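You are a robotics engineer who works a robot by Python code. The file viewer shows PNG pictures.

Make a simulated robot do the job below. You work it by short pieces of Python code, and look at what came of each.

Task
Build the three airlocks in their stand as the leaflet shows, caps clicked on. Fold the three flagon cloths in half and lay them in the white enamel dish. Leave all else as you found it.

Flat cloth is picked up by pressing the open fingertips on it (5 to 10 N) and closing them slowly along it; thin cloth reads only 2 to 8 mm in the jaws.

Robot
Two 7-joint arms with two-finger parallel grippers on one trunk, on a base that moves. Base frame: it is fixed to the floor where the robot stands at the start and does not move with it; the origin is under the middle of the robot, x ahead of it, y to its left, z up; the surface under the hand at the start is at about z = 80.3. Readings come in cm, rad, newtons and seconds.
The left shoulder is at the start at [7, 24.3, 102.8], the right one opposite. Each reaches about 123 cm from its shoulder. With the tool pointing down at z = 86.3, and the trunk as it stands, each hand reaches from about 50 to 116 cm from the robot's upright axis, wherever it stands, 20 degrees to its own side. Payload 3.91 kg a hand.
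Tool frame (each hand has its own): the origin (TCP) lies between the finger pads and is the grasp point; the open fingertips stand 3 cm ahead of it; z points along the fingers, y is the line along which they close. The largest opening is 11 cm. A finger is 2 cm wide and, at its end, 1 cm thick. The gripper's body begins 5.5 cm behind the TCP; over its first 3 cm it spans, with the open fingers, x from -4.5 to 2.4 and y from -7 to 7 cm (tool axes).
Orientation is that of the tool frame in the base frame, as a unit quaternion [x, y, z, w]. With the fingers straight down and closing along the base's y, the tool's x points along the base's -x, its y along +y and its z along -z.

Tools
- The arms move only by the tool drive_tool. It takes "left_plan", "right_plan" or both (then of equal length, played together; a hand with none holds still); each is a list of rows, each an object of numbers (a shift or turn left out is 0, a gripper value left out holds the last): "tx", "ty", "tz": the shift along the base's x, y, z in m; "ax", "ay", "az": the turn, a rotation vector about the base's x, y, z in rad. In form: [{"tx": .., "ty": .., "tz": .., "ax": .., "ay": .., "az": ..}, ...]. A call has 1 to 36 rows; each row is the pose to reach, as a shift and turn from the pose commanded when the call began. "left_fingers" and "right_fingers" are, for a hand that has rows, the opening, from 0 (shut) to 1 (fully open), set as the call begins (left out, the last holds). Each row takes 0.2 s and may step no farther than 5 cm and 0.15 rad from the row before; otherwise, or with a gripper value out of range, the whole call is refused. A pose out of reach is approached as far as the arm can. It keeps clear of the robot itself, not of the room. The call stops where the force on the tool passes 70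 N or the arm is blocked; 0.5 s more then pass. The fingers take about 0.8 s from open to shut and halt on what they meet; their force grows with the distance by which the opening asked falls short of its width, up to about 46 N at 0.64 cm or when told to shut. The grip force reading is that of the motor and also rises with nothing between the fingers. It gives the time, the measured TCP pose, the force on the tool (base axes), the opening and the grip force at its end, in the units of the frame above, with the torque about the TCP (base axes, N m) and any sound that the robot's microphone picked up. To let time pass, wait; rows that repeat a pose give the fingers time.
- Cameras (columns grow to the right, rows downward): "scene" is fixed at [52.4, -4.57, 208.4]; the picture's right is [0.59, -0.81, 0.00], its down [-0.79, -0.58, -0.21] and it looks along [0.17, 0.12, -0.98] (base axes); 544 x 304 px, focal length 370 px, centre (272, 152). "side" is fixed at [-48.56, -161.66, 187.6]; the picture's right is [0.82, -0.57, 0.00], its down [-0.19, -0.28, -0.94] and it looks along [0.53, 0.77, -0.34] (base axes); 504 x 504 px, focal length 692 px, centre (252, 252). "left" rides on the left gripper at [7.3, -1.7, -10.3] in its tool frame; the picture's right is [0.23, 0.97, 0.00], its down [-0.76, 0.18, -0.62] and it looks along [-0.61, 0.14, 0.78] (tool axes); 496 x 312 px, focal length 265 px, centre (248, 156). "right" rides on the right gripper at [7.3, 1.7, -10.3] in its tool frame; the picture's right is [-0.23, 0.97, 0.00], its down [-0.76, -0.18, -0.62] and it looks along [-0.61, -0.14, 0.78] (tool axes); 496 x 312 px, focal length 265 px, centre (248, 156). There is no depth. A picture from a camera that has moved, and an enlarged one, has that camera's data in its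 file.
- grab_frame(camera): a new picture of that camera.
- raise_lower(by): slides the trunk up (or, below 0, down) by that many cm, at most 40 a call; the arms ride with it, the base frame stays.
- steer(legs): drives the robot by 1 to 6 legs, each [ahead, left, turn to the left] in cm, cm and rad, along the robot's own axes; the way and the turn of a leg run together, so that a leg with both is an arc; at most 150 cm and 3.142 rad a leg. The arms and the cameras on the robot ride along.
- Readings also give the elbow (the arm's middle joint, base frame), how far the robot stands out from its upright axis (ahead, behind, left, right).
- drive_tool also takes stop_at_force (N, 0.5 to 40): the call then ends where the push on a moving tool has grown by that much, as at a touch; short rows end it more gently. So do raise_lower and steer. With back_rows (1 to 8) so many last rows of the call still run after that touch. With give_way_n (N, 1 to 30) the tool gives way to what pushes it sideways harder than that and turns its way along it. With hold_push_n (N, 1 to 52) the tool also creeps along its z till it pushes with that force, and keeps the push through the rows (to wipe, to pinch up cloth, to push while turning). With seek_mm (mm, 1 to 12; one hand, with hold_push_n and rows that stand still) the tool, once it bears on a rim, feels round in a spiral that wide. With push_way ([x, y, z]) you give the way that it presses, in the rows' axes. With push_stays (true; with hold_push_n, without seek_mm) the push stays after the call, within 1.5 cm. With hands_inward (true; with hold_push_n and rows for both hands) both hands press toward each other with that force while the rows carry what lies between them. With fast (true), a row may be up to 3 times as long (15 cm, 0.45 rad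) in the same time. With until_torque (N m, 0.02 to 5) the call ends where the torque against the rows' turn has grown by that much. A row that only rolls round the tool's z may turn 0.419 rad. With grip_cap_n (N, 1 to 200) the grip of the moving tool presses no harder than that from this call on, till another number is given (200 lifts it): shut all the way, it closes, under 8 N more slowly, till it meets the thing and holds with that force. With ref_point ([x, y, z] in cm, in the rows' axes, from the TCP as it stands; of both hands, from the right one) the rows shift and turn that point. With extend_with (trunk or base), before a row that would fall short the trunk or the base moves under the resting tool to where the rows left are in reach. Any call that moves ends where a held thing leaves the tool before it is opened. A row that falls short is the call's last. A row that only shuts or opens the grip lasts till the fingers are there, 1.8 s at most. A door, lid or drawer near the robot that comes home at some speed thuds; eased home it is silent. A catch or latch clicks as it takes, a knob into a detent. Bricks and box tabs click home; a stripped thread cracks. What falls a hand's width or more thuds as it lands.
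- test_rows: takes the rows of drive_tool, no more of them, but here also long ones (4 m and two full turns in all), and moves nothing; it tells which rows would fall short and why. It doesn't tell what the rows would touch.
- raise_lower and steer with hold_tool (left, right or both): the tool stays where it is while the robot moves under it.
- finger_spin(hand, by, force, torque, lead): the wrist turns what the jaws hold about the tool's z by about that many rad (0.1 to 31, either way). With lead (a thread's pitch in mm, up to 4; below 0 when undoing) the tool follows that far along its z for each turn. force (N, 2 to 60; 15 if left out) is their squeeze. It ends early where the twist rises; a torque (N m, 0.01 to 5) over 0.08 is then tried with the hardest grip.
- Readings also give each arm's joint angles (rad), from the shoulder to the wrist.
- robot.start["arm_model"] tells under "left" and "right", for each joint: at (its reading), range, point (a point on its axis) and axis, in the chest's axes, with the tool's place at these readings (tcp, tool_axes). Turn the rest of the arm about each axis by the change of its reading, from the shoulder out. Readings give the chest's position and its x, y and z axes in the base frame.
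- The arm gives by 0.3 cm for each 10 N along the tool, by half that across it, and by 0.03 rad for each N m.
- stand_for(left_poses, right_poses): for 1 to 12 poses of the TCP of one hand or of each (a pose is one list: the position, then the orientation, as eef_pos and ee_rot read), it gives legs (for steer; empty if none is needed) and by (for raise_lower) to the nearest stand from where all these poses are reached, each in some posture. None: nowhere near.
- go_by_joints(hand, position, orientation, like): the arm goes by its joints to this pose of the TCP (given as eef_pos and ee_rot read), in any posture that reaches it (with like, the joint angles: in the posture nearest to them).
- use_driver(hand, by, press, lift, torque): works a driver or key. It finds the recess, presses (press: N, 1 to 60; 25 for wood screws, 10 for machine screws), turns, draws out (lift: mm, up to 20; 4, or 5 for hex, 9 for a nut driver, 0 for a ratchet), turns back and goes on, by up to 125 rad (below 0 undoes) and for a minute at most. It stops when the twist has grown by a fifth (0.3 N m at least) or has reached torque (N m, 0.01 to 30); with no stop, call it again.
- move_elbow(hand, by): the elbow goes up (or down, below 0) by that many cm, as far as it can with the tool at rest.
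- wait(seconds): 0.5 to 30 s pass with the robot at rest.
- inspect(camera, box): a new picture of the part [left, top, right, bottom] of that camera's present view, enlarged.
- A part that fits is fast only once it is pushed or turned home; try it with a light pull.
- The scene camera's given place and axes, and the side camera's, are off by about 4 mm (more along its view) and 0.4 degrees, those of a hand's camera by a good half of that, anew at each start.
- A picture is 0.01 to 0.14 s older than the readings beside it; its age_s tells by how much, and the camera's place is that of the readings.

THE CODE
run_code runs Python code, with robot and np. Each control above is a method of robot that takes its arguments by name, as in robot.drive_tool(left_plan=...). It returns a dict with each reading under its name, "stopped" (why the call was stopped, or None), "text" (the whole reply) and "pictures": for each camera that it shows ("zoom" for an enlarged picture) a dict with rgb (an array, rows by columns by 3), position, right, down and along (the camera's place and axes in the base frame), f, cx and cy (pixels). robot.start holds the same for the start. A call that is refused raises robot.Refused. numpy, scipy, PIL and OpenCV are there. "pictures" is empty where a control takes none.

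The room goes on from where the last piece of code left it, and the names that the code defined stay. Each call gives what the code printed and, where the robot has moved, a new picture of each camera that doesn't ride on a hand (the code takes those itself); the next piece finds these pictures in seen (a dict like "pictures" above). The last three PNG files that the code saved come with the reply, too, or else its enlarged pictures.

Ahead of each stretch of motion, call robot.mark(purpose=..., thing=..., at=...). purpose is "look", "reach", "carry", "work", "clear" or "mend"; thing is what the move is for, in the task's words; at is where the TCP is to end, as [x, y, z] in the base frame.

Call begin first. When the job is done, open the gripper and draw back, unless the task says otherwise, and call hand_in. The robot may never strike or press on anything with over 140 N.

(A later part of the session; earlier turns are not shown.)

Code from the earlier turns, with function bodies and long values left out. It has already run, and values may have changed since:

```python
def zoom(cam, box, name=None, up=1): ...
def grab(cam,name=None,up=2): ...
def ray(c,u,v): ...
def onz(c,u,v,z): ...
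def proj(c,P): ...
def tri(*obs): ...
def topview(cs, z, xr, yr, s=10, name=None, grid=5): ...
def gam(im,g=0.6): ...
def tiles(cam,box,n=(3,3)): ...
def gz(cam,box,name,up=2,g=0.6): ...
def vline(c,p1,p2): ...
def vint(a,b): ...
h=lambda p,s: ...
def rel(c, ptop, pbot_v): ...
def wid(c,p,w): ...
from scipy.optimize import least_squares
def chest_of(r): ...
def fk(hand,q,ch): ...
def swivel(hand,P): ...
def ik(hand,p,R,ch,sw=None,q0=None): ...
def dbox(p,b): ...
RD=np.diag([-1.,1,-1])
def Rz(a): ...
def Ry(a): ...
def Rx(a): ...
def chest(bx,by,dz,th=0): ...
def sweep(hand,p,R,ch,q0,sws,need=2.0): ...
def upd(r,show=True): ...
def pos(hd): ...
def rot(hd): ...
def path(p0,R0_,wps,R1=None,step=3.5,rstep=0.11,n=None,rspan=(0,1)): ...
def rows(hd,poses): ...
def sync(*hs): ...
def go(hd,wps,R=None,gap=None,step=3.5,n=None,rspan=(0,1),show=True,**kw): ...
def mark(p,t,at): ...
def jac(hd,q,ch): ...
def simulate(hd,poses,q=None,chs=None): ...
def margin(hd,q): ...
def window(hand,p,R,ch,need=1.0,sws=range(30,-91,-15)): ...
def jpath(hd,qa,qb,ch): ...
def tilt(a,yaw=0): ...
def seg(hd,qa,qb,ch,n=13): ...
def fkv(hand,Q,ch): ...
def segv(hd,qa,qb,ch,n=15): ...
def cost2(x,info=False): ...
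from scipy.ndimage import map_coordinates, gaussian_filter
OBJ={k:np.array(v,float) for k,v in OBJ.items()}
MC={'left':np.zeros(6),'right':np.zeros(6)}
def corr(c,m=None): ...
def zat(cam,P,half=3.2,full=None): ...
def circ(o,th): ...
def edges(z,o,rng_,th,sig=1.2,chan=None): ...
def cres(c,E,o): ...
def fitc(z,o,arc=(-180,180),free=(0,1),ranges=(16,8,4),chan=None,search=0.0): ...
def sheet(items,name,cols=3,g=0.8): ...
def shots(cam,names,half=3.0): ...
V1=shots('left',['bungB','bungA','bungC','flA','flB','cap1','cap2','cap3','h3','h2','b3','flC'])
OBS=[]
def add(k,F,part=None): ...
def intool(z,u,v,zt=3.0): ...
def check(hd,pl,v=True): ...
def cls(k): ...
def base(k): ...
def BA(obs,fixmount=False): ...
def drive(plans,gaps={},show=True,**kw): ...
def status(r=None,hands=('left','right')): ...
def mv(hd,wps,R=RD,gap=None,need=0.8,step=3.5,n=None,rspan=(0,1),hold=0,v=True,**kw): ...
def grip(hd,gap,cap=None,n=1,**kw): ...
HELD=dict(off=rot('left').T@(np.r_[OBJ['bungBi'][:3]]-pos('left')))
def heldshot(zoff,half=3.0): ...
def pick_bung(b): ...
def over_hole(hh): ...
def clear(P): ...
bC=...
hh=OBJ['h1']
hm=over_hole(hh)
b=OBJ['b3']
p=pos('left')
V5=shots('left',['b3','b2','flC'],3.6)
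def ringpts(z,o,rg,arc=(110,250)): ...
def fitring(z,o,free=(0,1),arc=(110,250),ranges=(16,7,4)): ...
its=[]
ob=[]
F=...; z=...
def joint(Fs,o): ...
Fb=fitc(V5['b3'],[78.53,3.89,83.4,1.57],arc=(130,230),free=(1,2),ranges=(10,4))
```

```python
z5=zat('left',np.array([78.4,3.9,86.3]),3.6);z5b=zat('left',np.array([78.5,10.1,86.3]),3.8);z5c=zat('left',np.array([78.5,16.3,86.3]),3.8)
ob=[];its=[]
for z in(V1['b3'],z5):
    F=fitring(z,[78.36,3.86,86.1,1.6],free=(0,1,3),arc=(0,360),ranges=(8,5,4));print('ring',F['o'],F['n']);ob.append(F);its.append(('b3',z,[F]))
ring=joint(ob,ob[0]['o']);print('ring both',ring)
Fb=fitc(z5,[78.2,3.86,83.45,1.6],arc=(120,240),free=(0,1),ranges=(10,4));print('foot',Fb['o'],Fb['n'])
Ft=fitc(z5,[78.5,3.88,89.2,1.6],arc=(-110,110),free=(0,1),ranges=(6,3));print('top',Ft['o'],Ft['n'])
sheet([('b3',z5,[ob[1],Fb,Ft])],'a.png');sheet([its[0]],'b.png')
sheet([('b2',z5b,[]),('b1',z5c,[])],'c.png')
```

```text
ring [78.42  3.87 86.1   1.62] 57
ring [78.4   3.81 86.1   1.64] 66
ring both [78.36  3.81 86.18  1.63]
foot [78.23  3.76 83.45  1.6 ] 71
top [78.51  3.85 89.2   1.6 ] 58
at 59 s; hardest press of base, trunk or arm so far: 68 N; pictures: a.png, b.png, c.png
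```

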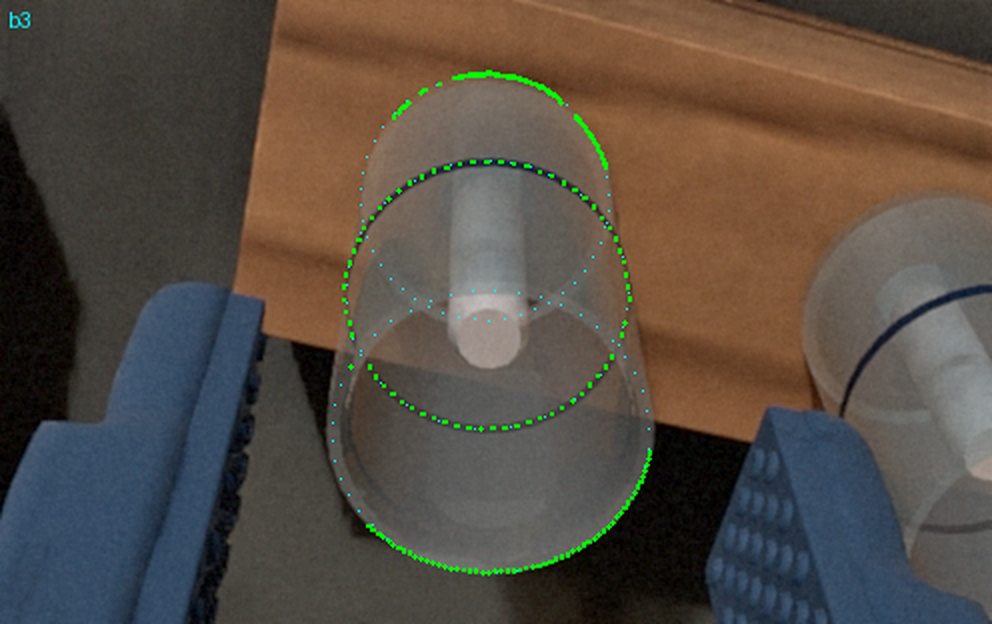

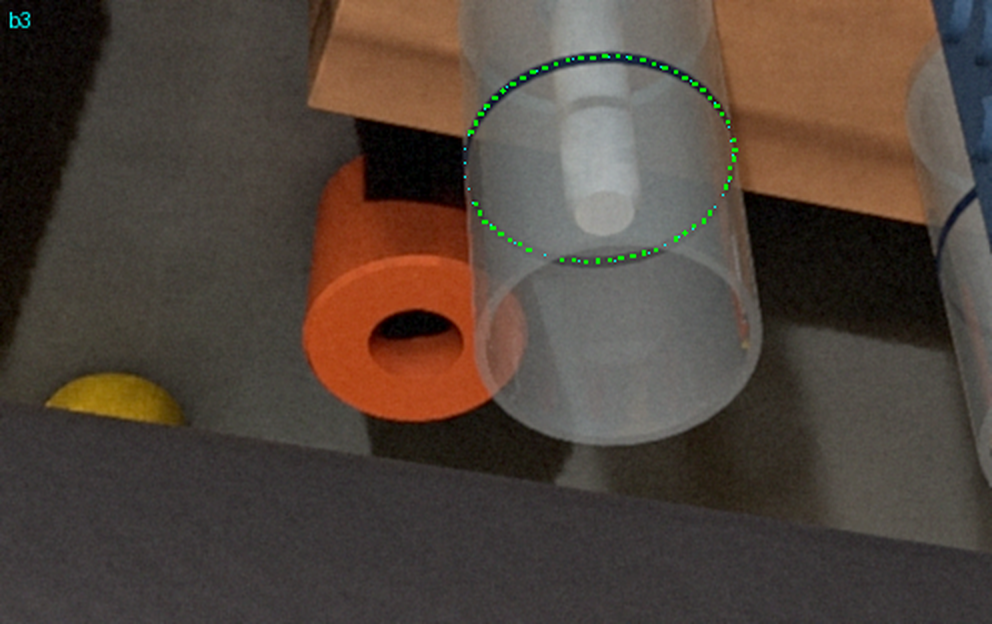

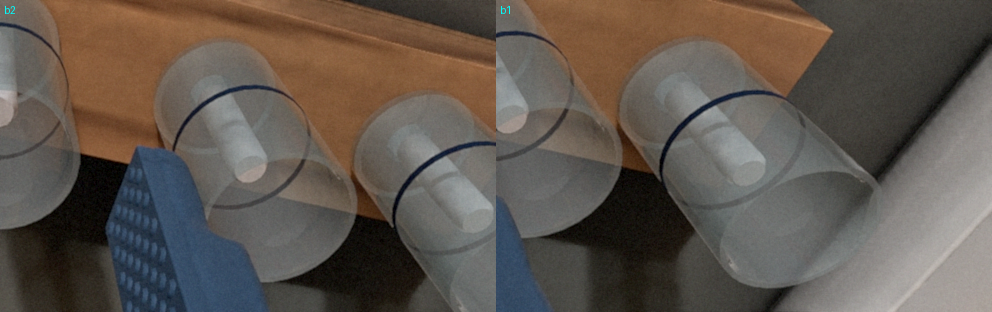

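```python
for k,z in(('b2',z5b),('b1',z5c)):
    F=fitring(z,[78.45,OBJ[k][1],86.18,1.63],arc=(0,360),ranges=(20,8,4));print(k,F['o'],F['n']);OBJ[k]=F['o']
OBJ['b3']=fitring(z5,[78.36,3.83,86.18,1.63],arc=(0,360),ranges=(6,4))['o'];b=OBJ['b3'];print(b)
mv('left',[[b[0],b[1],91],[b[0],b[1],88.6]],step=2)
grip('left',0,cap=12)
HELD['ring']=np.r_[b[:3]-pos('left')];print(HELD)
z=heldshot(-2,4);F=fitring(z,np.r_[pos('left')+HELD['ring'],1.63],arc=(130,230),ranges=(10,4));print(F['o']-np.r_[pos('left'),0])
mark('carry','first airlock body into its bung',[OBJ['h3'][0],OBJ['h3'][1],90.5])
p=pos('left')
mv('left',[[p[0],p[1],93.0]],step=1.5,stop_at_force=8)
z2=heldshot(-3.5,4);F2=fitring(z2,np.r_[pos('left')+HELD['ring'],1.63],arc=(130,230),ranges=(10,4));print(F2['o']-np.r_[pos('left'),0])
sheet([('grip',z,[F]),('up',z2,[F2])],'a.png')
gz('side',[235,290,319,374],'b.png',2,0.7);
```

```text
b2 [78.46  9.92 86.18  1.63] 57
b1 [78.54 16.02 86.18  1.63] 58
[78.37  3.8  86.18  1.63]
t 60.5 left [78.34  3.9  88.65] rv [0.0, 0.0, 0.0] F [0.0, -0.1, 0.0] M [0.02, 0.0, 0.01] gap 4.64 gf 0.1 elb [41.1, 38.6, 106.5] sw -10 (0.39, 6) {'shelf': 6.8}
t 62.1 left [78.36  3.86 88.64] rv [-0.002, -0.002, -0.008] F [-0.3, -0.1, 1.6] M [0.07, -0.07, -0.01] gap 3.17 gf 12.1 elb [41.1, 38.6, 106.5] sw -10 (0.39, 6) {'shelf': 6.8}
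{'off': array([-0.03,  0.  , -1.86]), 'ring': array([ 0.01, -0.06, -2.46])}
[ 0.07  0.06 -2.46  1.63]
t 64.5 left [78.4   3.88 92.94] rv [0.0, 0.0, 0.002] F [-0.2, 0.0, -0.3] M [0.01, -0.03, -0.01] gap 3.17 gf 12.7 elb [41.3, 38.6, 108.3] sw -11 (0.34, 6) {'shelf': 2.4}
[ 0.05  0.07 -2.46  1.63]
at 64 s; hardest press of base, trunk or arm so far: 68 N; pictures: scene, side, a.png, b.png
```

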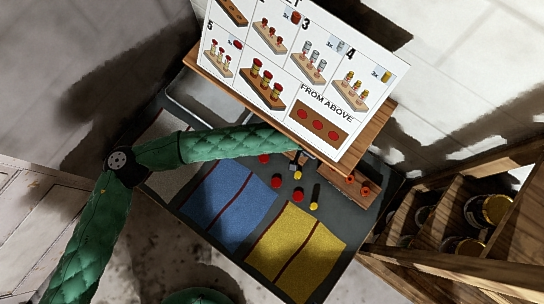

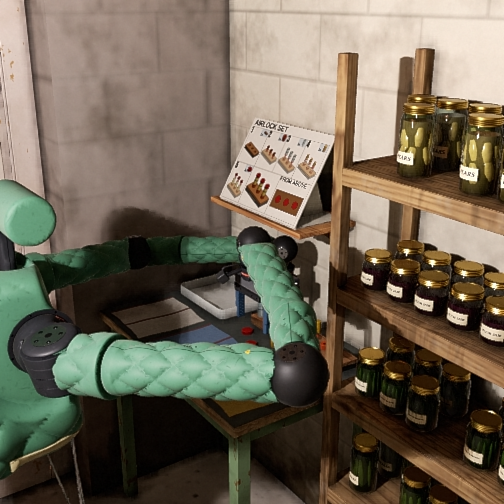

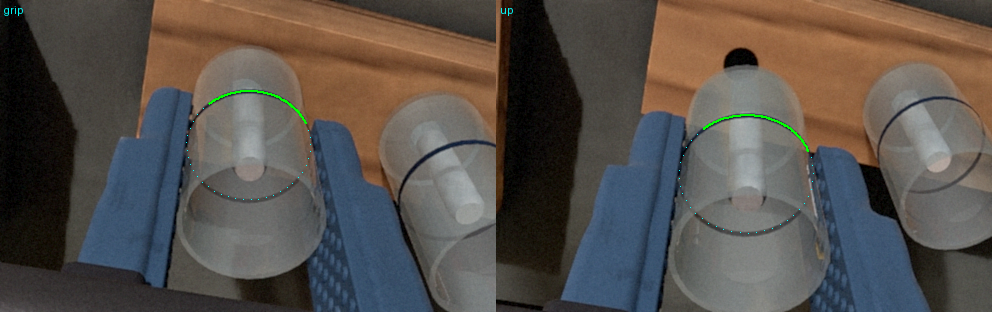

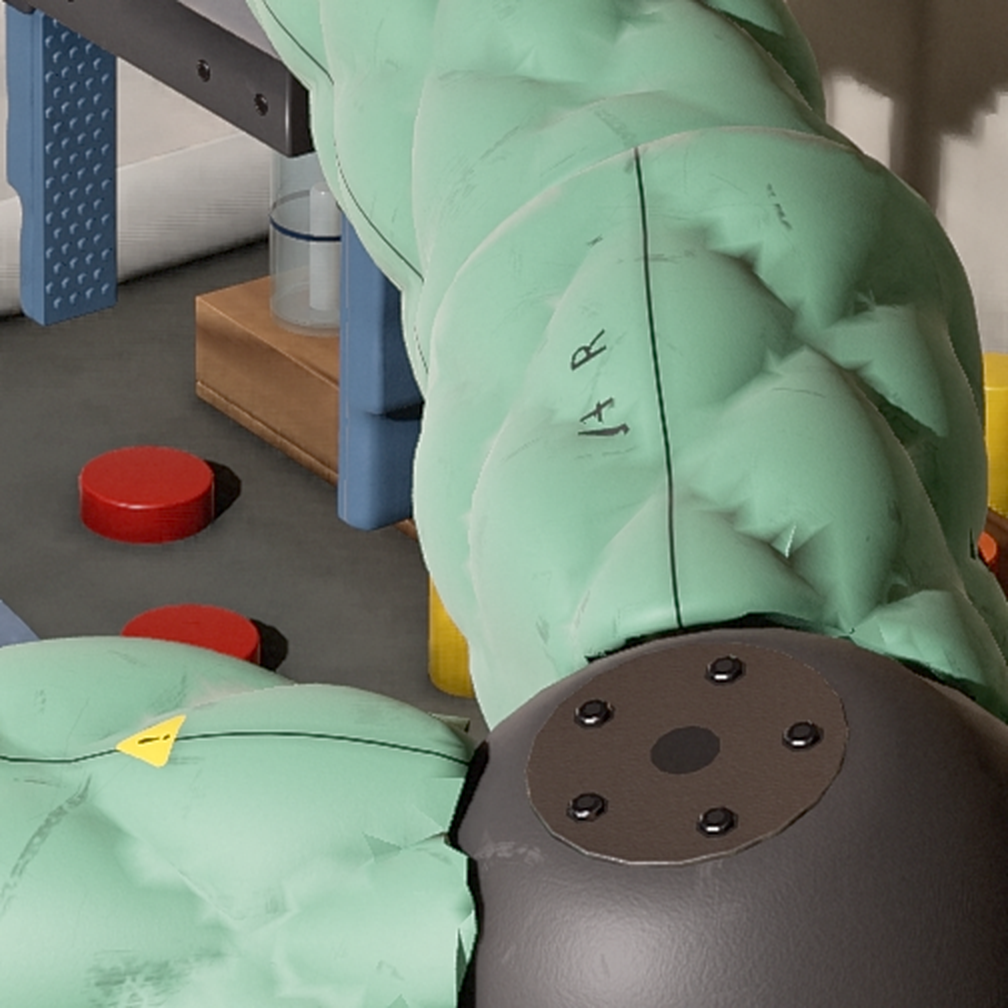

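```python
F=fitc(z2,[78.37,3.8,83.4,0.55],arc=(100,260),free=(1,2,3),ranges=(10,5,3));print('rack hole',F['o'],F['n'])
hh=OBJ['h3'];p=pos('left')
mv('left',[[78.2,-8,93.5],[hh[0]-0.2,hh[1],94.0]],step=3)
def over_bung(hh):
    z=heldshot(-5.5,3.4)
    Fr=fitring(z,np.r_[pos('left')+HELD['ring'],1.63],arc=(125,235),ranges=(10,4));print('ring-tcp',Fr['o']-np.r_[pos('left'),0],Fr['n'])
    Fo=fitc(z,np.r_[hh[:2],84.89,1.57],arc=(120,240),ranges=(10,4));print('bung rim',Fo['o'],Fo['n'])
    Fi=fitc(z,np.r_[Fo['o'][:2],85.0,0.66],arc=(100,260),ranges=(8,4));print('bore',Fi['o'],Fi['n'])
    sheet([('over',z,[Fr,Fo,Fi])],'a.png');return Fr['o'][:3]-pos('left'),Fo['o'],Fi['o']
ro,bo,bi=over_bung(hh)
```

```text
rack hole [78.37  3.84 82.98  0.59] 90
t 67.2 left [ 80.71 -21.06  94.07] rv [0.0, 0.002, 0.002] F [-0.2, 0.8, -0.3] M [-0.1, -0.03, 0.0] gap 3.17 gf 12.0 elb [45.0, 15.4, 110.3] sw -12 (0.35, 6) {'shelf': 2.0}
ring-tcp [ 0.06  0.07 -2.46  1.63] 70
bung rim [ 80.95 -21.05  84.89   1.57] 76
bore [ 80.94 -21.04  85.     0.66] 65
at 67 s; hardest press of base, trunk or arm so far: 68 N; pictures: scene, side, a.png
```

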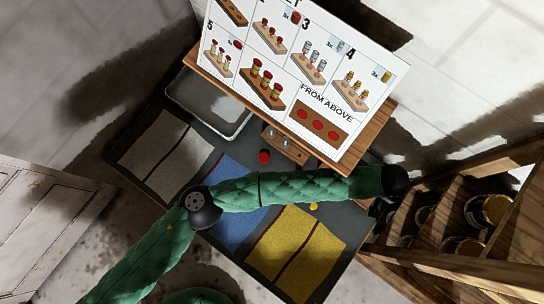

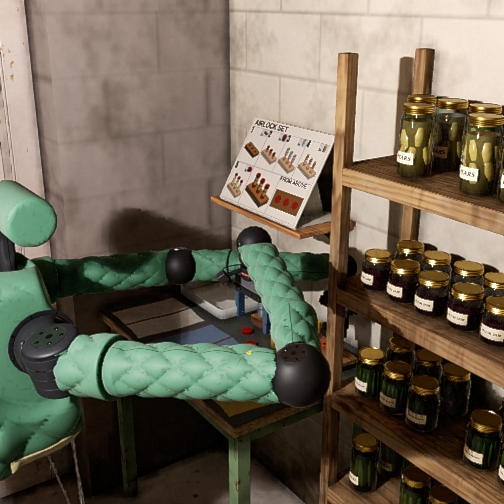

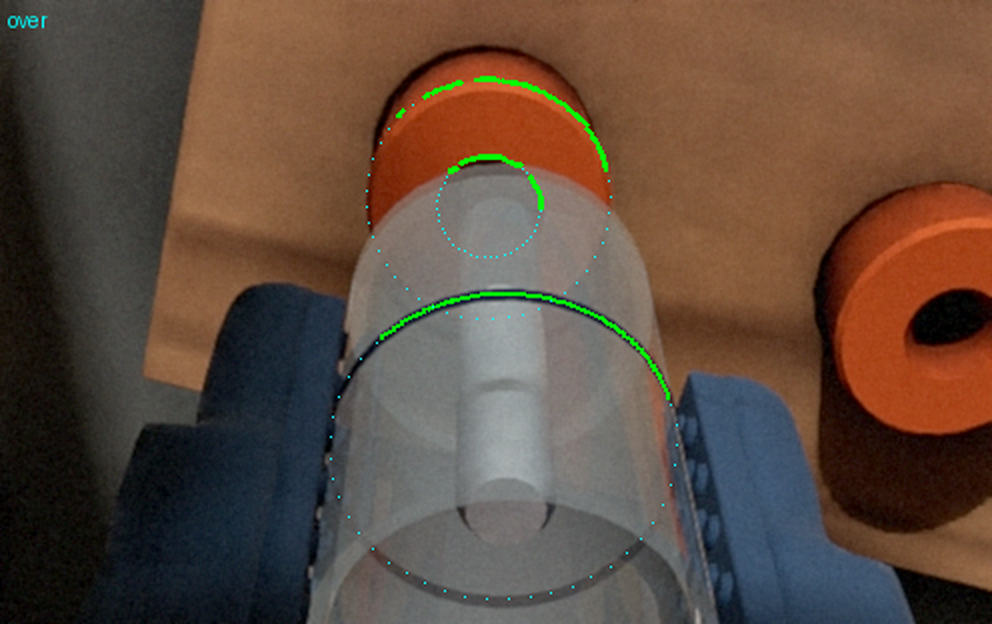

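```python
tx,ty=bo[0]-0.0,bo[1]-0.06
mv('left',[[tx,ty,93.3],[tx,ty,89.9]],step=0.7,stop_at_force=6)
z=heldshot(-3.5,3.6);F=fitring(z,np.r_[pos('left')+HELD['ring'],1.63],arc=(125,235),ranges=(14,4));print(F['o']-np.r_[pos('left'),0]);sheet([('in',z,[F])],'a.png')
```

```text
t 69.7 left [ 80.91 -21.13  90.22] rv [0.0, 0.0, 0.002] F [1.7, -0.1, 0.1] M [0.06, -0.1, 0.01] gap 3.17 gf 11.5 elb [44.8, 15.1, 108.6] sw -12 (0.39, 2) {'shelf': 5.2}
  >> stopped in row 8 (left hand): the force on the tool changed by as much as was asked; the commanded pose now lies on the row's line, as far along as the tool got
[ 0.09  0.07 -2.46  1.63]
at 70 s; hardest press of base, trunk or arm so far: 68 N; pictures: scene, side, a.png
```

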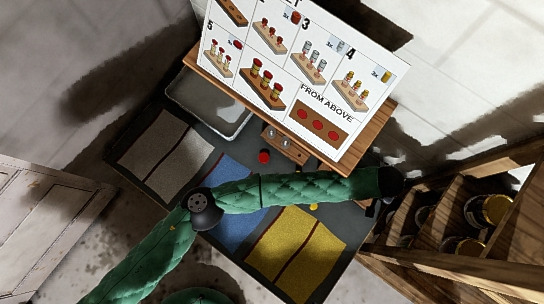

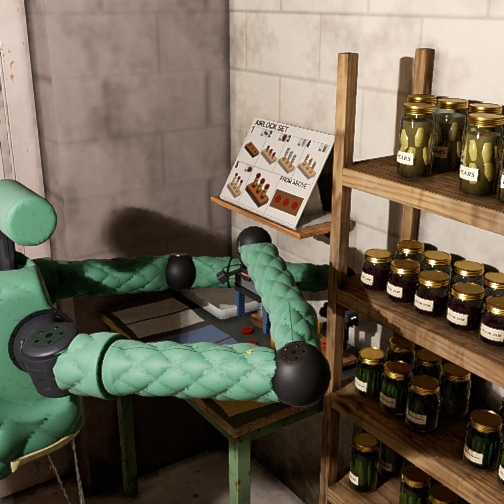

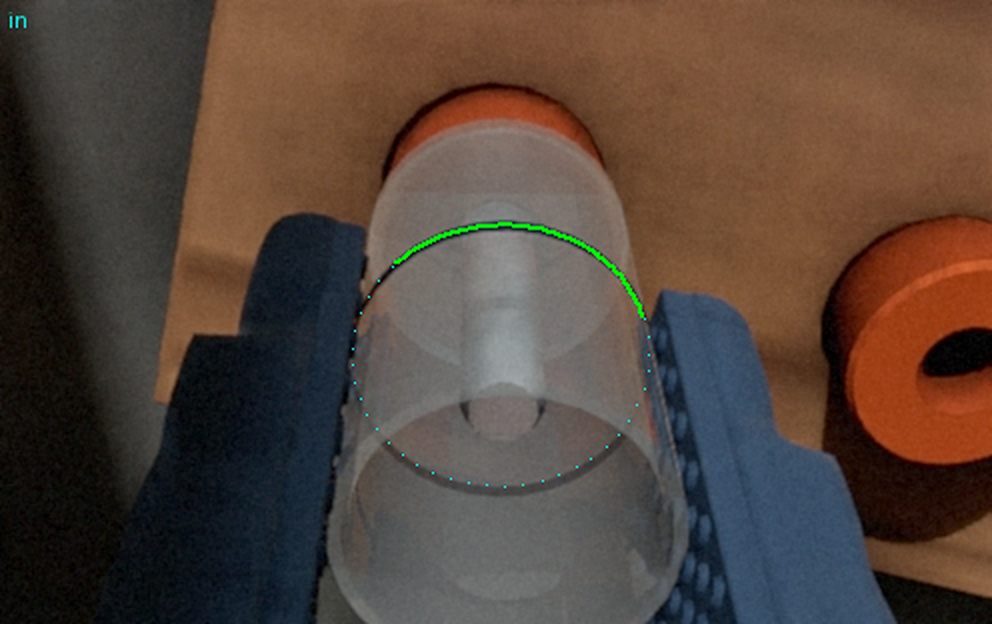

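```python
for k,z in(('b2',z5b),('b1',z5c),('b3',z5)):
    F=fitring(z,[78.3,OBJ[k][1],86.5,1.62],free=(0,1,3),arc=(0,360),ranges=(12,8,4));print(k,F['o'],F['n']);OBJ[k]=F['o']
mark('clear','first airlock body',pos('left')+[-4,0,0.5])
grip('left',4.6)
z=heldshot(-1.5,4);F=fitring(z,np.r_[pos('left')[:2],88.1,1.6],free=(0,1,3),arc=(0,360),ranges=(12,6,4));print('ring placed',F['o'],F['n'])
Ft=fitc(z,np.r_[F['o'][:2],91.25,1.58],arc=(-110,110),free=(2,3),ranges=(10,5,3));print('top',Ft['o'],Ft['n'])
OBJ['R3']=F['o'];sheet([('placed',z,[F,Ft])],'a.png')
b=OBJ['b2'];p=pos('left')
mark('reach','second airlock body',[b[0],b[1],88.65])
mv('left',[[77.0,p[1],90.6],[73.5,-12,91],[73,4,90.5],[74.8,b[1]-0.05,89.3],[b[0],b[1]-0.03,88.65]],step=3)
z=heldshot(-2,4);F=fitring(z,b,arc=(0,360),ranges=(12,6,4));print(F['o'],F['n']);sheet([('b2',z,[F])],'b.png')
```

```text
b2 [78.32  9.77 86.5   1.6 ] 57
b1 [78.4  15.76 86.5   1.6 ] 58
b3 [78.23  3.77 86.5   1.6 ] 66
t 70.3 left [ 80.92 -21.19  90.25] rv [0.002, 0.0, 0.002] F [-0.3, 0.1, -0.1] M [0.01, -0.04, 0.01] gap 4.55 gf 0.0 elb [44.8, 15.0, 108.6] sw -12 (0.39, 2) {'shelf': 5.3}
ring placed [ 80.9 -21.1  88.1   1.6] 56
top [ 80.9  -21.1   91.22   1.6 ] 86
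t 74.8 left [78.28  9.72 88.61] rv [-0.004, 0.004, 0.002] F [-0.5, 0.0, -0.1] M [-0.01, -0.07, 0.01] gap 4.55 gf 0.2 elb [39.3, 42.5, 106.3] sw -10 (0.38, 6) {'shelf': 6.7}
[78.37  9.81 86.5   1.6 ] 57
at 75 s; hardest press of base, trunk or arm so far: 68 N; pictures: scene, side, a.png, b.png
```

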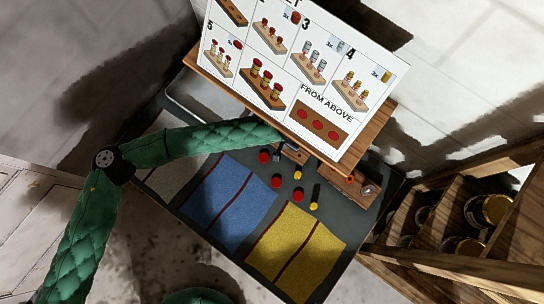

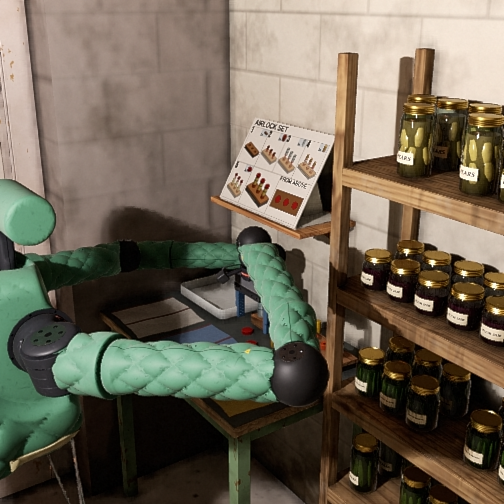

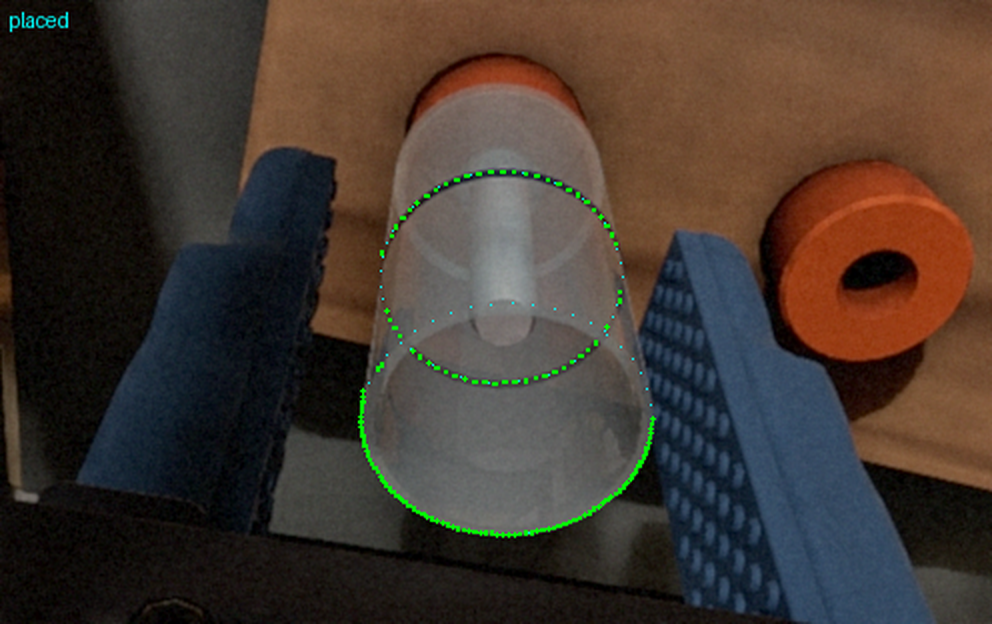

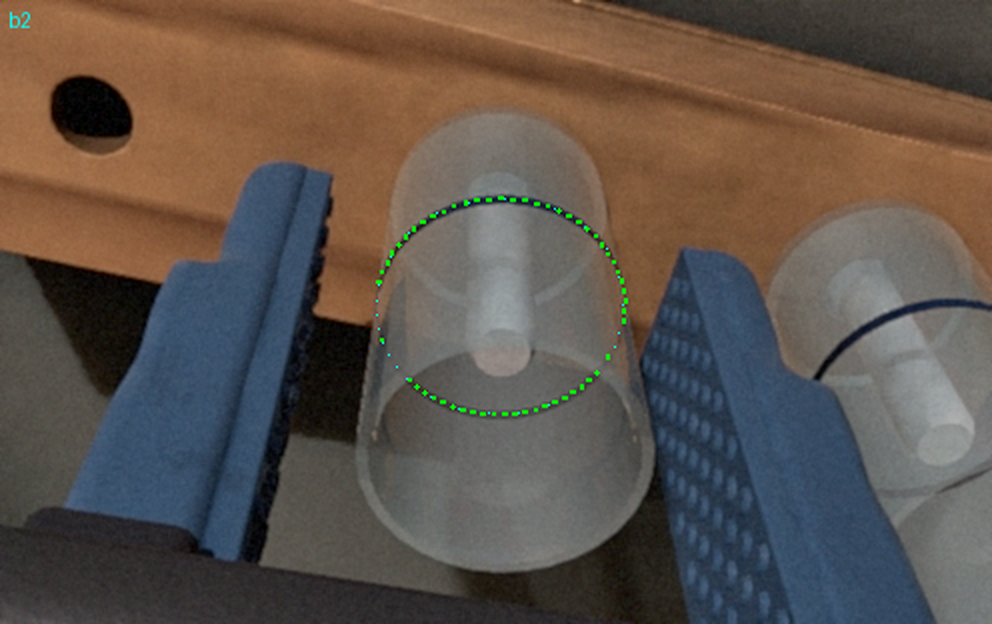

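```python
def carry_body(b,hh,label,via):
    grip('left',0,cap=12)
    HELD['ring']=np.r_[b[0]-pos('left')[0],0.05,86.5-pos('left')[2]];HELD['z0']=pos('left')[2];print(HELD['ring'])
    mark('carry',label,[hh[0],hh[1],90.25]);p=pos('left')
    mv('left',[[p[0],p[1],90.4],[p[0],p[1],92.2],[p[0],p[1]-3,93.3],via,[hh[0]-0.1,hh[1],93.7]],step=2.6)
def over_bung(hh):
    z=heldshot(-5.5,3.4)
    Fr=fitring(z,np.r_[pos('left')+HELD['ring'],1.6],arc=(125,235),ranges=(10,4));print('ring-tcp',Fr['o']-np.r_[pos('left'),0],Fr['n'])
    Fo=fitc(z,np.r_[hh[:2],84.89,1.57],arc=(120,240),ranges=(10,4));print('bung rim',Fo['o'],Fo['n'])
    sheet([('over',z,[Fr,Fo])],'a.png');return Fr['o'][:3]-pos('left'),Fo['o']
carry_body(F['o'],OBJ['h2']+[0.06,0.02,0,0],'second airlock body into its bung',[79,-8,93.6])
ro,bo=over_bung(OBJ['h2']+[0.08,0.05,0,0])
```

```text
t 76.4 left [78.3   9.69 88.65] rv [-0.004, 0.002, 0.002] F [-0.2, 0.1, 1.0] M [0.04, -0.03, 0.0] gap 3.17 gf 13.4 elb [39.3, 42.5, 106.3] sw -10 (0.39, 6) {'shelf': 6.7}
[ 0.07  0.05 -2.15]
t 79.8 left [ 81.17 -14.55  93.62] rv [0.002, -0.002, 0.0] F [-0.3, 0.0, -0.2] M [0.01, -0.03, 0.0] gap 3.15 gf 12.6 elb [45.0, 21.4, 109.7] sw -12 (0.35, 6) {'shelf': 1.9}
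ring-tcp [ 0.06  0.03 -2.15  1.6 ] 70
bung rim [ 81.33 -14.47  84.89   1.57] 56
at 80 s; hardest press of base, trunk or arm so far: 68 N; pictures: scene, side, a.png
```

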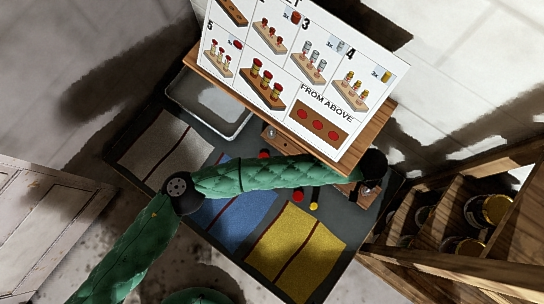

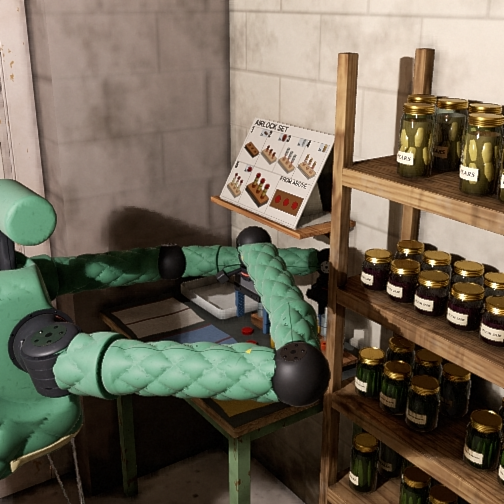

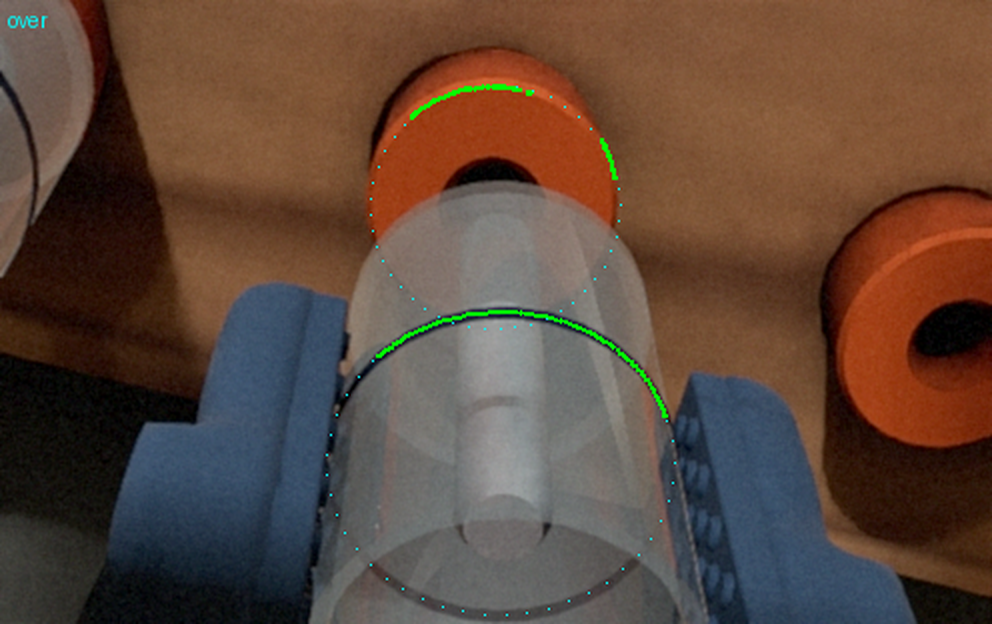

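```python
def bore(o):
    z=zat('left',np.r_[o[:2],85.0],2.0);F=fitc(z,np.r_[o[:2],85.0,0.66],arc=(135,240),ranges=(20,8,4));print('bore',F['o'],F['n']);sheet([('bore',z,[F])],'a.png');return F['o']
bi=bore(bo-[0.08,0.03,0,0])
assert np.linalg.norm(bi[:2]-[81.28,-14.55])<0.2
def set_body(bi,ro,label,key):
    tx,ty=bi[0]-ro[0],bi[1]-ro[1];zs=HELD['z0']+1.6
    mv('left',[[tx,ty,93.1],[tx,ty,zs-0.3]],step=0.7,stop_at_force=6)
    assert pos('left')[2]<zs+0.15
    mark('clear',label,pos('left')+[-4,0,0.5])
    grip('left',4.6)
    z=heldshot(-1.5,4);F=fitring(z,np.r_[pos('left')[:2],88.1,1.6],free=(0,1,3),arc=(0,360),ranges=(12,6,4));print('ring placed',F['o'],F['n'])
    Ft=fitc(z,np.r_[F['o'][:2],91.22,1.6],arc=(-110,110),free=(2,3),ranges=(10,5,3));print('top',Ft['o'],Ft['n'])
    OBJ[key]=F['o'];sheet([('placed',z,[F,Ft])],'b.png')
set_body(bi,ro,'second airlock body','R2')
b=OBJ['b1']+[0.05,0.06,0,0];p=pos('left')
mark('reach','third airlock body',[b[0],b[1],88.65])
mv('left',[[77.2,p[1],90.6],[73.8,-6,91],[73.2,10,90.3],[75,b[1]-0.05,89.2],[b[0],b[1],88.65]],step=3)
z=heldshot(-2,4);F=fitring(z,b,arc=(0,360),ranges=(12,6,4));print(F['o'],F['n']);sheet([('b1',z,[F])],'c.png')
```

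```text
bore [ 81.24 -14.55  85.     0.66] 90
t 82.2 left [ 81.21 -14.65  90.24] rv [0.002, -0.002, 0.0] F [-0.5, -0.1, 0.3] M [0.02, -0.06, 0.0] gap 3.15 gf 12.9 elb [44.8, 21.2, 107.8] sw -12 (0.38, 6) {'shelf': 5.1}
  >> stopped in row 7 (left hand): the force on the tool changed by as much as was asked; the commanded pose now lies on the row's line, as far along as the tool got
t 83.8 left [ 81.2  -14.63  90.3 ] rv [0.002, 0.0, 0.0] F [-0.1, 0.0, 0.0] M [0.0, -0.02, 0.01] gap 4.55 gf 0.0 elb [44.8, 21.2, 107.9] sw -12 (0.38, 6) {'shelf': 5.1}
ring placed [ 81.34 -14.58  88.1    1.6 ] 63
top [ 81.34 -14.58  91.22   1.6 ] 84
t 87.7 left [78.48 15.92 88.65] rv [-0.002, 0.006, 0.0] F [-0.1, 0.0, 0.0] M [0.0, -0.01, 0.01] gap 4.55 gf 0.0 elb [37.4, 46.0, 106.0] sw -11 (0.38, 6) {'shelf': 6.7}
[78.52 15.8  86.5   1.6 ] 54
at 88 s; hardest press of base, trunk or arm so far: 68 N; pictures: scene, side, a.png, b.png, c.png
```

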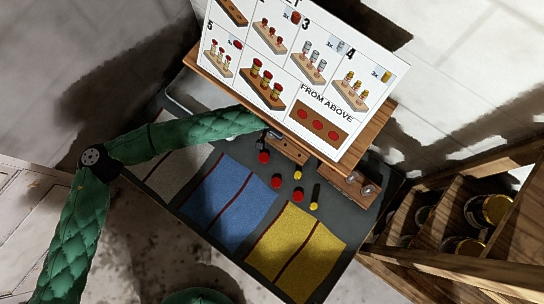

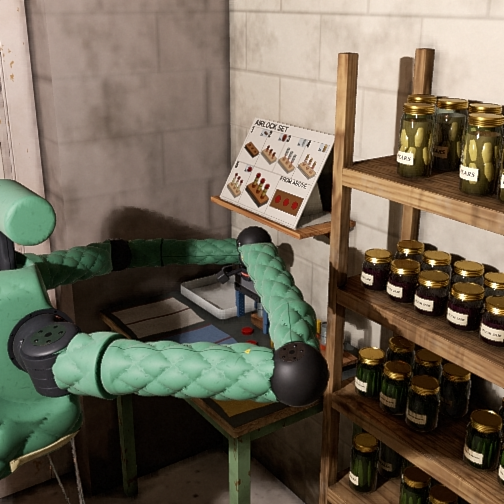

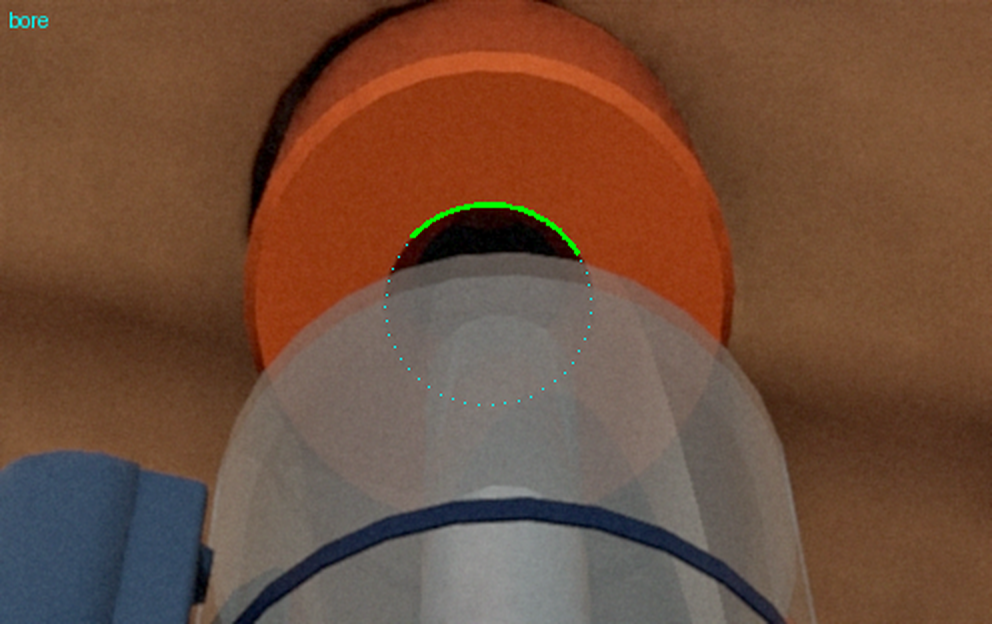

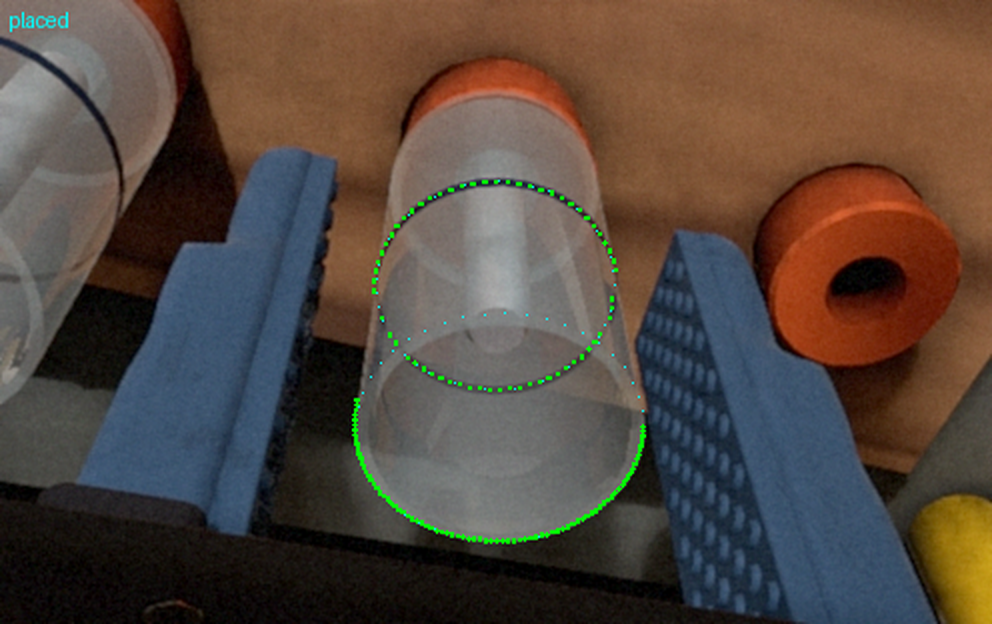

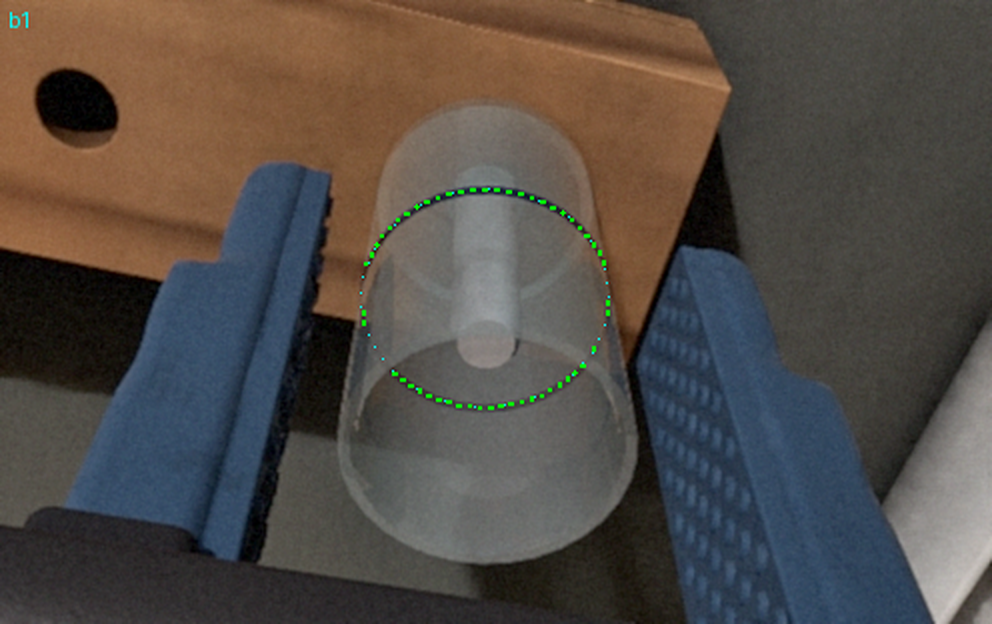

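```python
b=F['o'];hh=np.array([81.72,-8.11])
p=pos('left');drive({'left':[(np.array([p[0],b[1]-0.05,p[2]]),RD)]},{'left':0},grip_cap_n=12)
HELD['ring']=np.r_[b[0]-pos('left')[0],0.05,86.5-pos('left')[2]];HELD['z0']=pos('left')[2];print(HELD['ring'])
mark('carry','third airlock body into its bung',[hh[0],hh[1],90.25]);p=pos('left')
mv('left',[[p[0],p[1],90.4],[p[0],p[1],92.0],[p[0],p[1]-3,93.0],[79.5,-1,93.3],[hh[0]-0.1,hh[1],93.5]],step=2.6)
ro,bo=over_bung(hh)
bi=bore(hh)
```

```text
t 88.9 left [78.41 15.72 88.71] rv [0.0, -0.006, -0.002] F [-0.1, -0.1, 1.0] M [-0.01, -0.06, 0.0] gap 3.17 gf 10.0 elb [37.4, 46.0, 106.0] sw -11 (0.38, 6) {'shelf': 6.6}
[ 0.11  0.05 -2.21]
t 92.3 left [81.6  -8.12 93.48] rv [0.0, -0.004, -0.002] F [-0.4, 0.0, 0.0] M [0.0, -0.04, 0.0] gap 3.15 gf 13.1 elb [44.4, 26.8, 109.0] sw -13 (0.34, 6) {'bracket': 1.6}
ring-tcp [-0.01  0.03 -2.21  1.6 ] 70
bung rim [81.81 -8.04 84.89  1.57] 66
bore [81.76 -7.98 85.    0.66] 58
at 92 s; hardest press of base, trunk or arm so far: 68 N; pictures: scene, side, a.png
```

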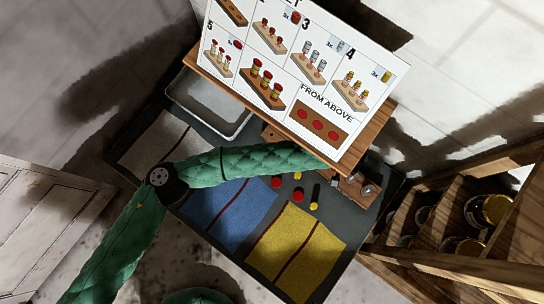

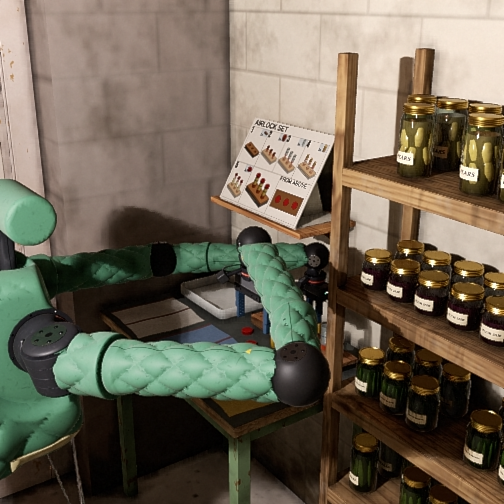

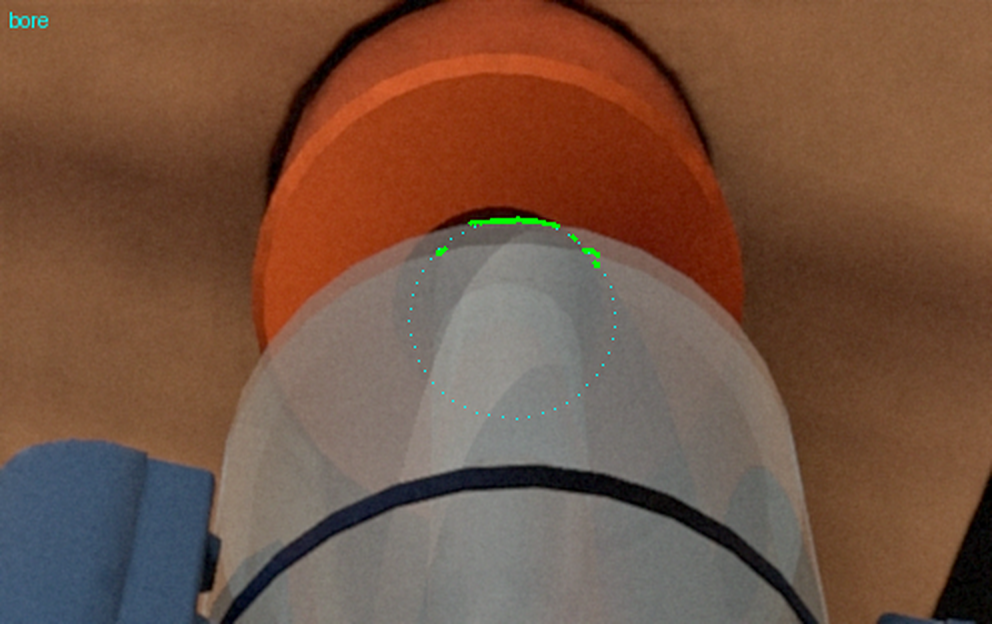

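```python
set_body(np.array([81.72,-8.10]),np.array([0.03,0.03]),'third airlock body','R1')
RF=tilt(35);ZF=RF[:,2]
def ftcp(xy,ztop,R=RF): return np.r_[xy[:2],ztop-0.8]-2.1*R[:,2]
b=OBJ['flB'];g=ftcp(b,84.76);p=pos('left');print(g)
mark('reach','first float',g)
mv('left',[[77.3,p[1],90.8],[69,-9.3,91.5],g+[-1,0,3.6]],R=RF,gap=4.2,rspan=(0.25,1),step=2.6)
z=zat('left',b[:3],3);F=fitc(z,np.r_[b[:2],84.76,1.17],search=0.3);print(F['o'],F['n']);sheet([('flB',z,[F])],'a.png')
```

```text
t 94.7 left [81.82 -8.08 90.3 ] rv [-0.004, 0.006, 0.0] F [-1.3, 0.6, 2.5] M [0.02, -0.04, 0.02] gap 3.15 gf 12.8 elb [44.3, 26.4, 107.2] sw -13 (0.37, 6) {'bracket': 3.9}
  >> stopped in row 7 (left hand): the force on the tool changed by as much as was asked; the commanded pose now lies on the row's line, as far along as the tool got
t 95.3 left [81.75 -8.15 90.31] rv [-0.002, 0.006, 0.0] F [-0.7, -0.1, 0.1] M [0.02, -0.09, 0.0] gap 4.55 gf 0.0 elb [44.3, 26.4, 107.2] sw -13 (0.36, 6) {'bracket': 3.9}
ring placed [81.77 -8.06 88.1   1.6 ] 59
top [81.77 -8.06 91.24  1.6 ] 84
[ 65.68 -10.13  85.68]
t 97.8 left [ 64.68 -10.11  89.24] rv [0.0, -0.616, 0.0] F [-0.3, 0.0, 0.2] M [0.0, -0.01, -0.01] gap 4.25 gf 0.1 elb [40.6, 38.7, 104.2] sw -8 (0.5, 6) {'wallL': 16.1}
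[ 67.31 -10.03  84.76   1.17] 58
at 98 s; hardest press of base, trunk or arm so far: 68 N; pictures: scene, side, b.png, a.png
```

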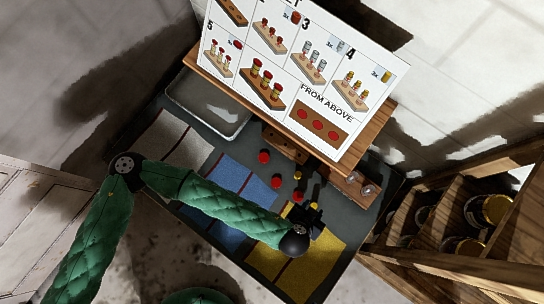

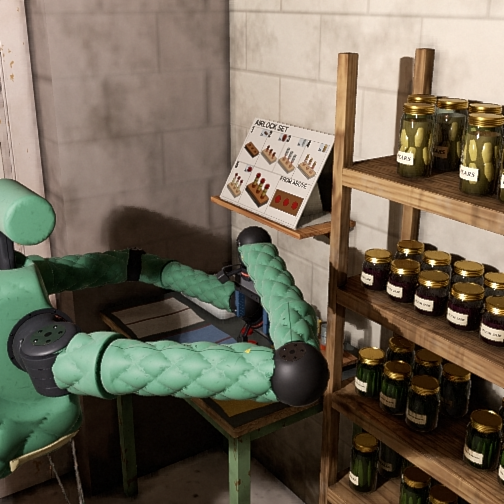

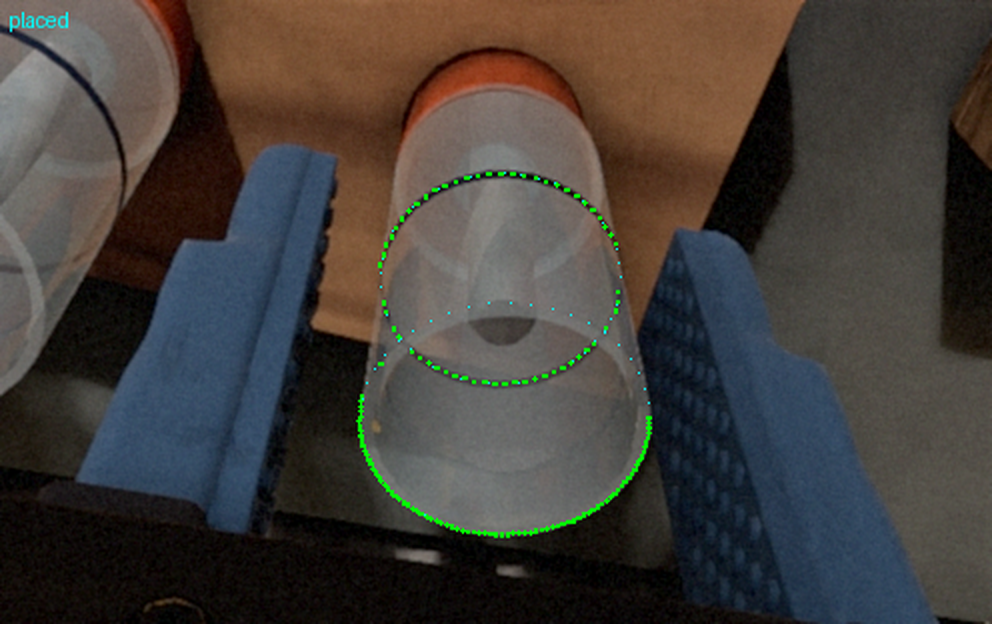

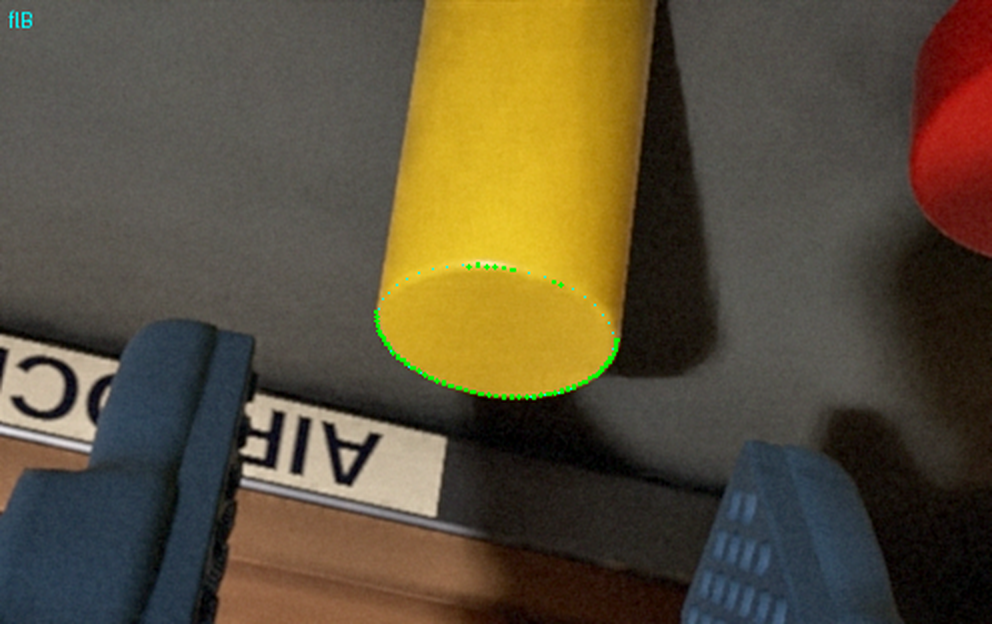

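```python
its=[('flB',z,[F])];NEW=[('flB',F)]
zf=zat('left',np.r_[OBJ['flB'][:2],81.3],2.6)
Ff=fitc(zf,np.r_[67.2,-10.05,80.3,1.15],arc=(110,250),search=0.5);print('foot',Ff['o'],Ff['n']);its.append(('foot',zf,[Ff]));NEW.append(('flBf',Ff))
for k in('cap3','cap2'):
    zc=zat('left',OBJ[k][:3],3)
    if zc is None: continue
    Fc=fitc(zc,OBJ[k]+[0.3,0.1,0,0],search=0.4);print(k,Fc['o']-OBJ[k],Fc['n']);its.append((k,zc,[Fc]));NEW.append((k,Fc))
sheet(its,'a.png',2)
MC0=MC['left'].copy();OBJ0={k:v.copy() for k,v in OBJ.items()}
BA([o for o in OBS if o['k']!='b3']+[dict(k=k,E=F_['E'],z=F_['z']) for k,F_ in NEW])
print(MC0)
```

```text
foot [ 67.16 -10.07  80.3    1.15] 90
cap3 [0.24 0.1  0.   0.  ] 61
cap2 [0.26 0.14 0.   0.  ] 44
mount [-0.23  0.23 -0.09] [0.07 0.14 0.5 ] finger [0.96 2.99 0.08] cost 71.7
{'bung': array([83.1 ,  1.57]), 'bungf': array([80.48,  1.37]), 'bungi': array([83.21,  0.66]), 'cap': array([81.54,  1.88]), 'capf': array([80.45,  1.9 ]), 'fl': array([84.97,  1.16]), 'flf': array([80.49,  1.14]), 'h': array([83.58,  1.5 ])}
{'bungA': array([72.93, -6.83]), 'bungB': array([ 72.03, -17.2 ]), 'bungC': array([84.65,  3.13]), 'cap1': array([70.47, 13.34]), 'cap2': array([66.  ,  4.69]), 'cap3': array([66.62, -4.06]), 'flA': array([72.21,  0.17]), 'flB': array([ 66.83, -10.13]), 'h1': array([81.54, -8.21]), 'h2': array([ 81.15, -14.66]), 'h3': array([ 80.77, -21.12])}
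[array([-0.04, -0.03, -0.03]), array([ 0.04, -0.  ,  0.01]), array([-0.  ,  0.04,  0.01])]
[-0.25  0.22  0.08  0.    0.    0.01]
at 98 s; hardest press of base, trunk or arm so far: 68 N; pictures: a.png
```

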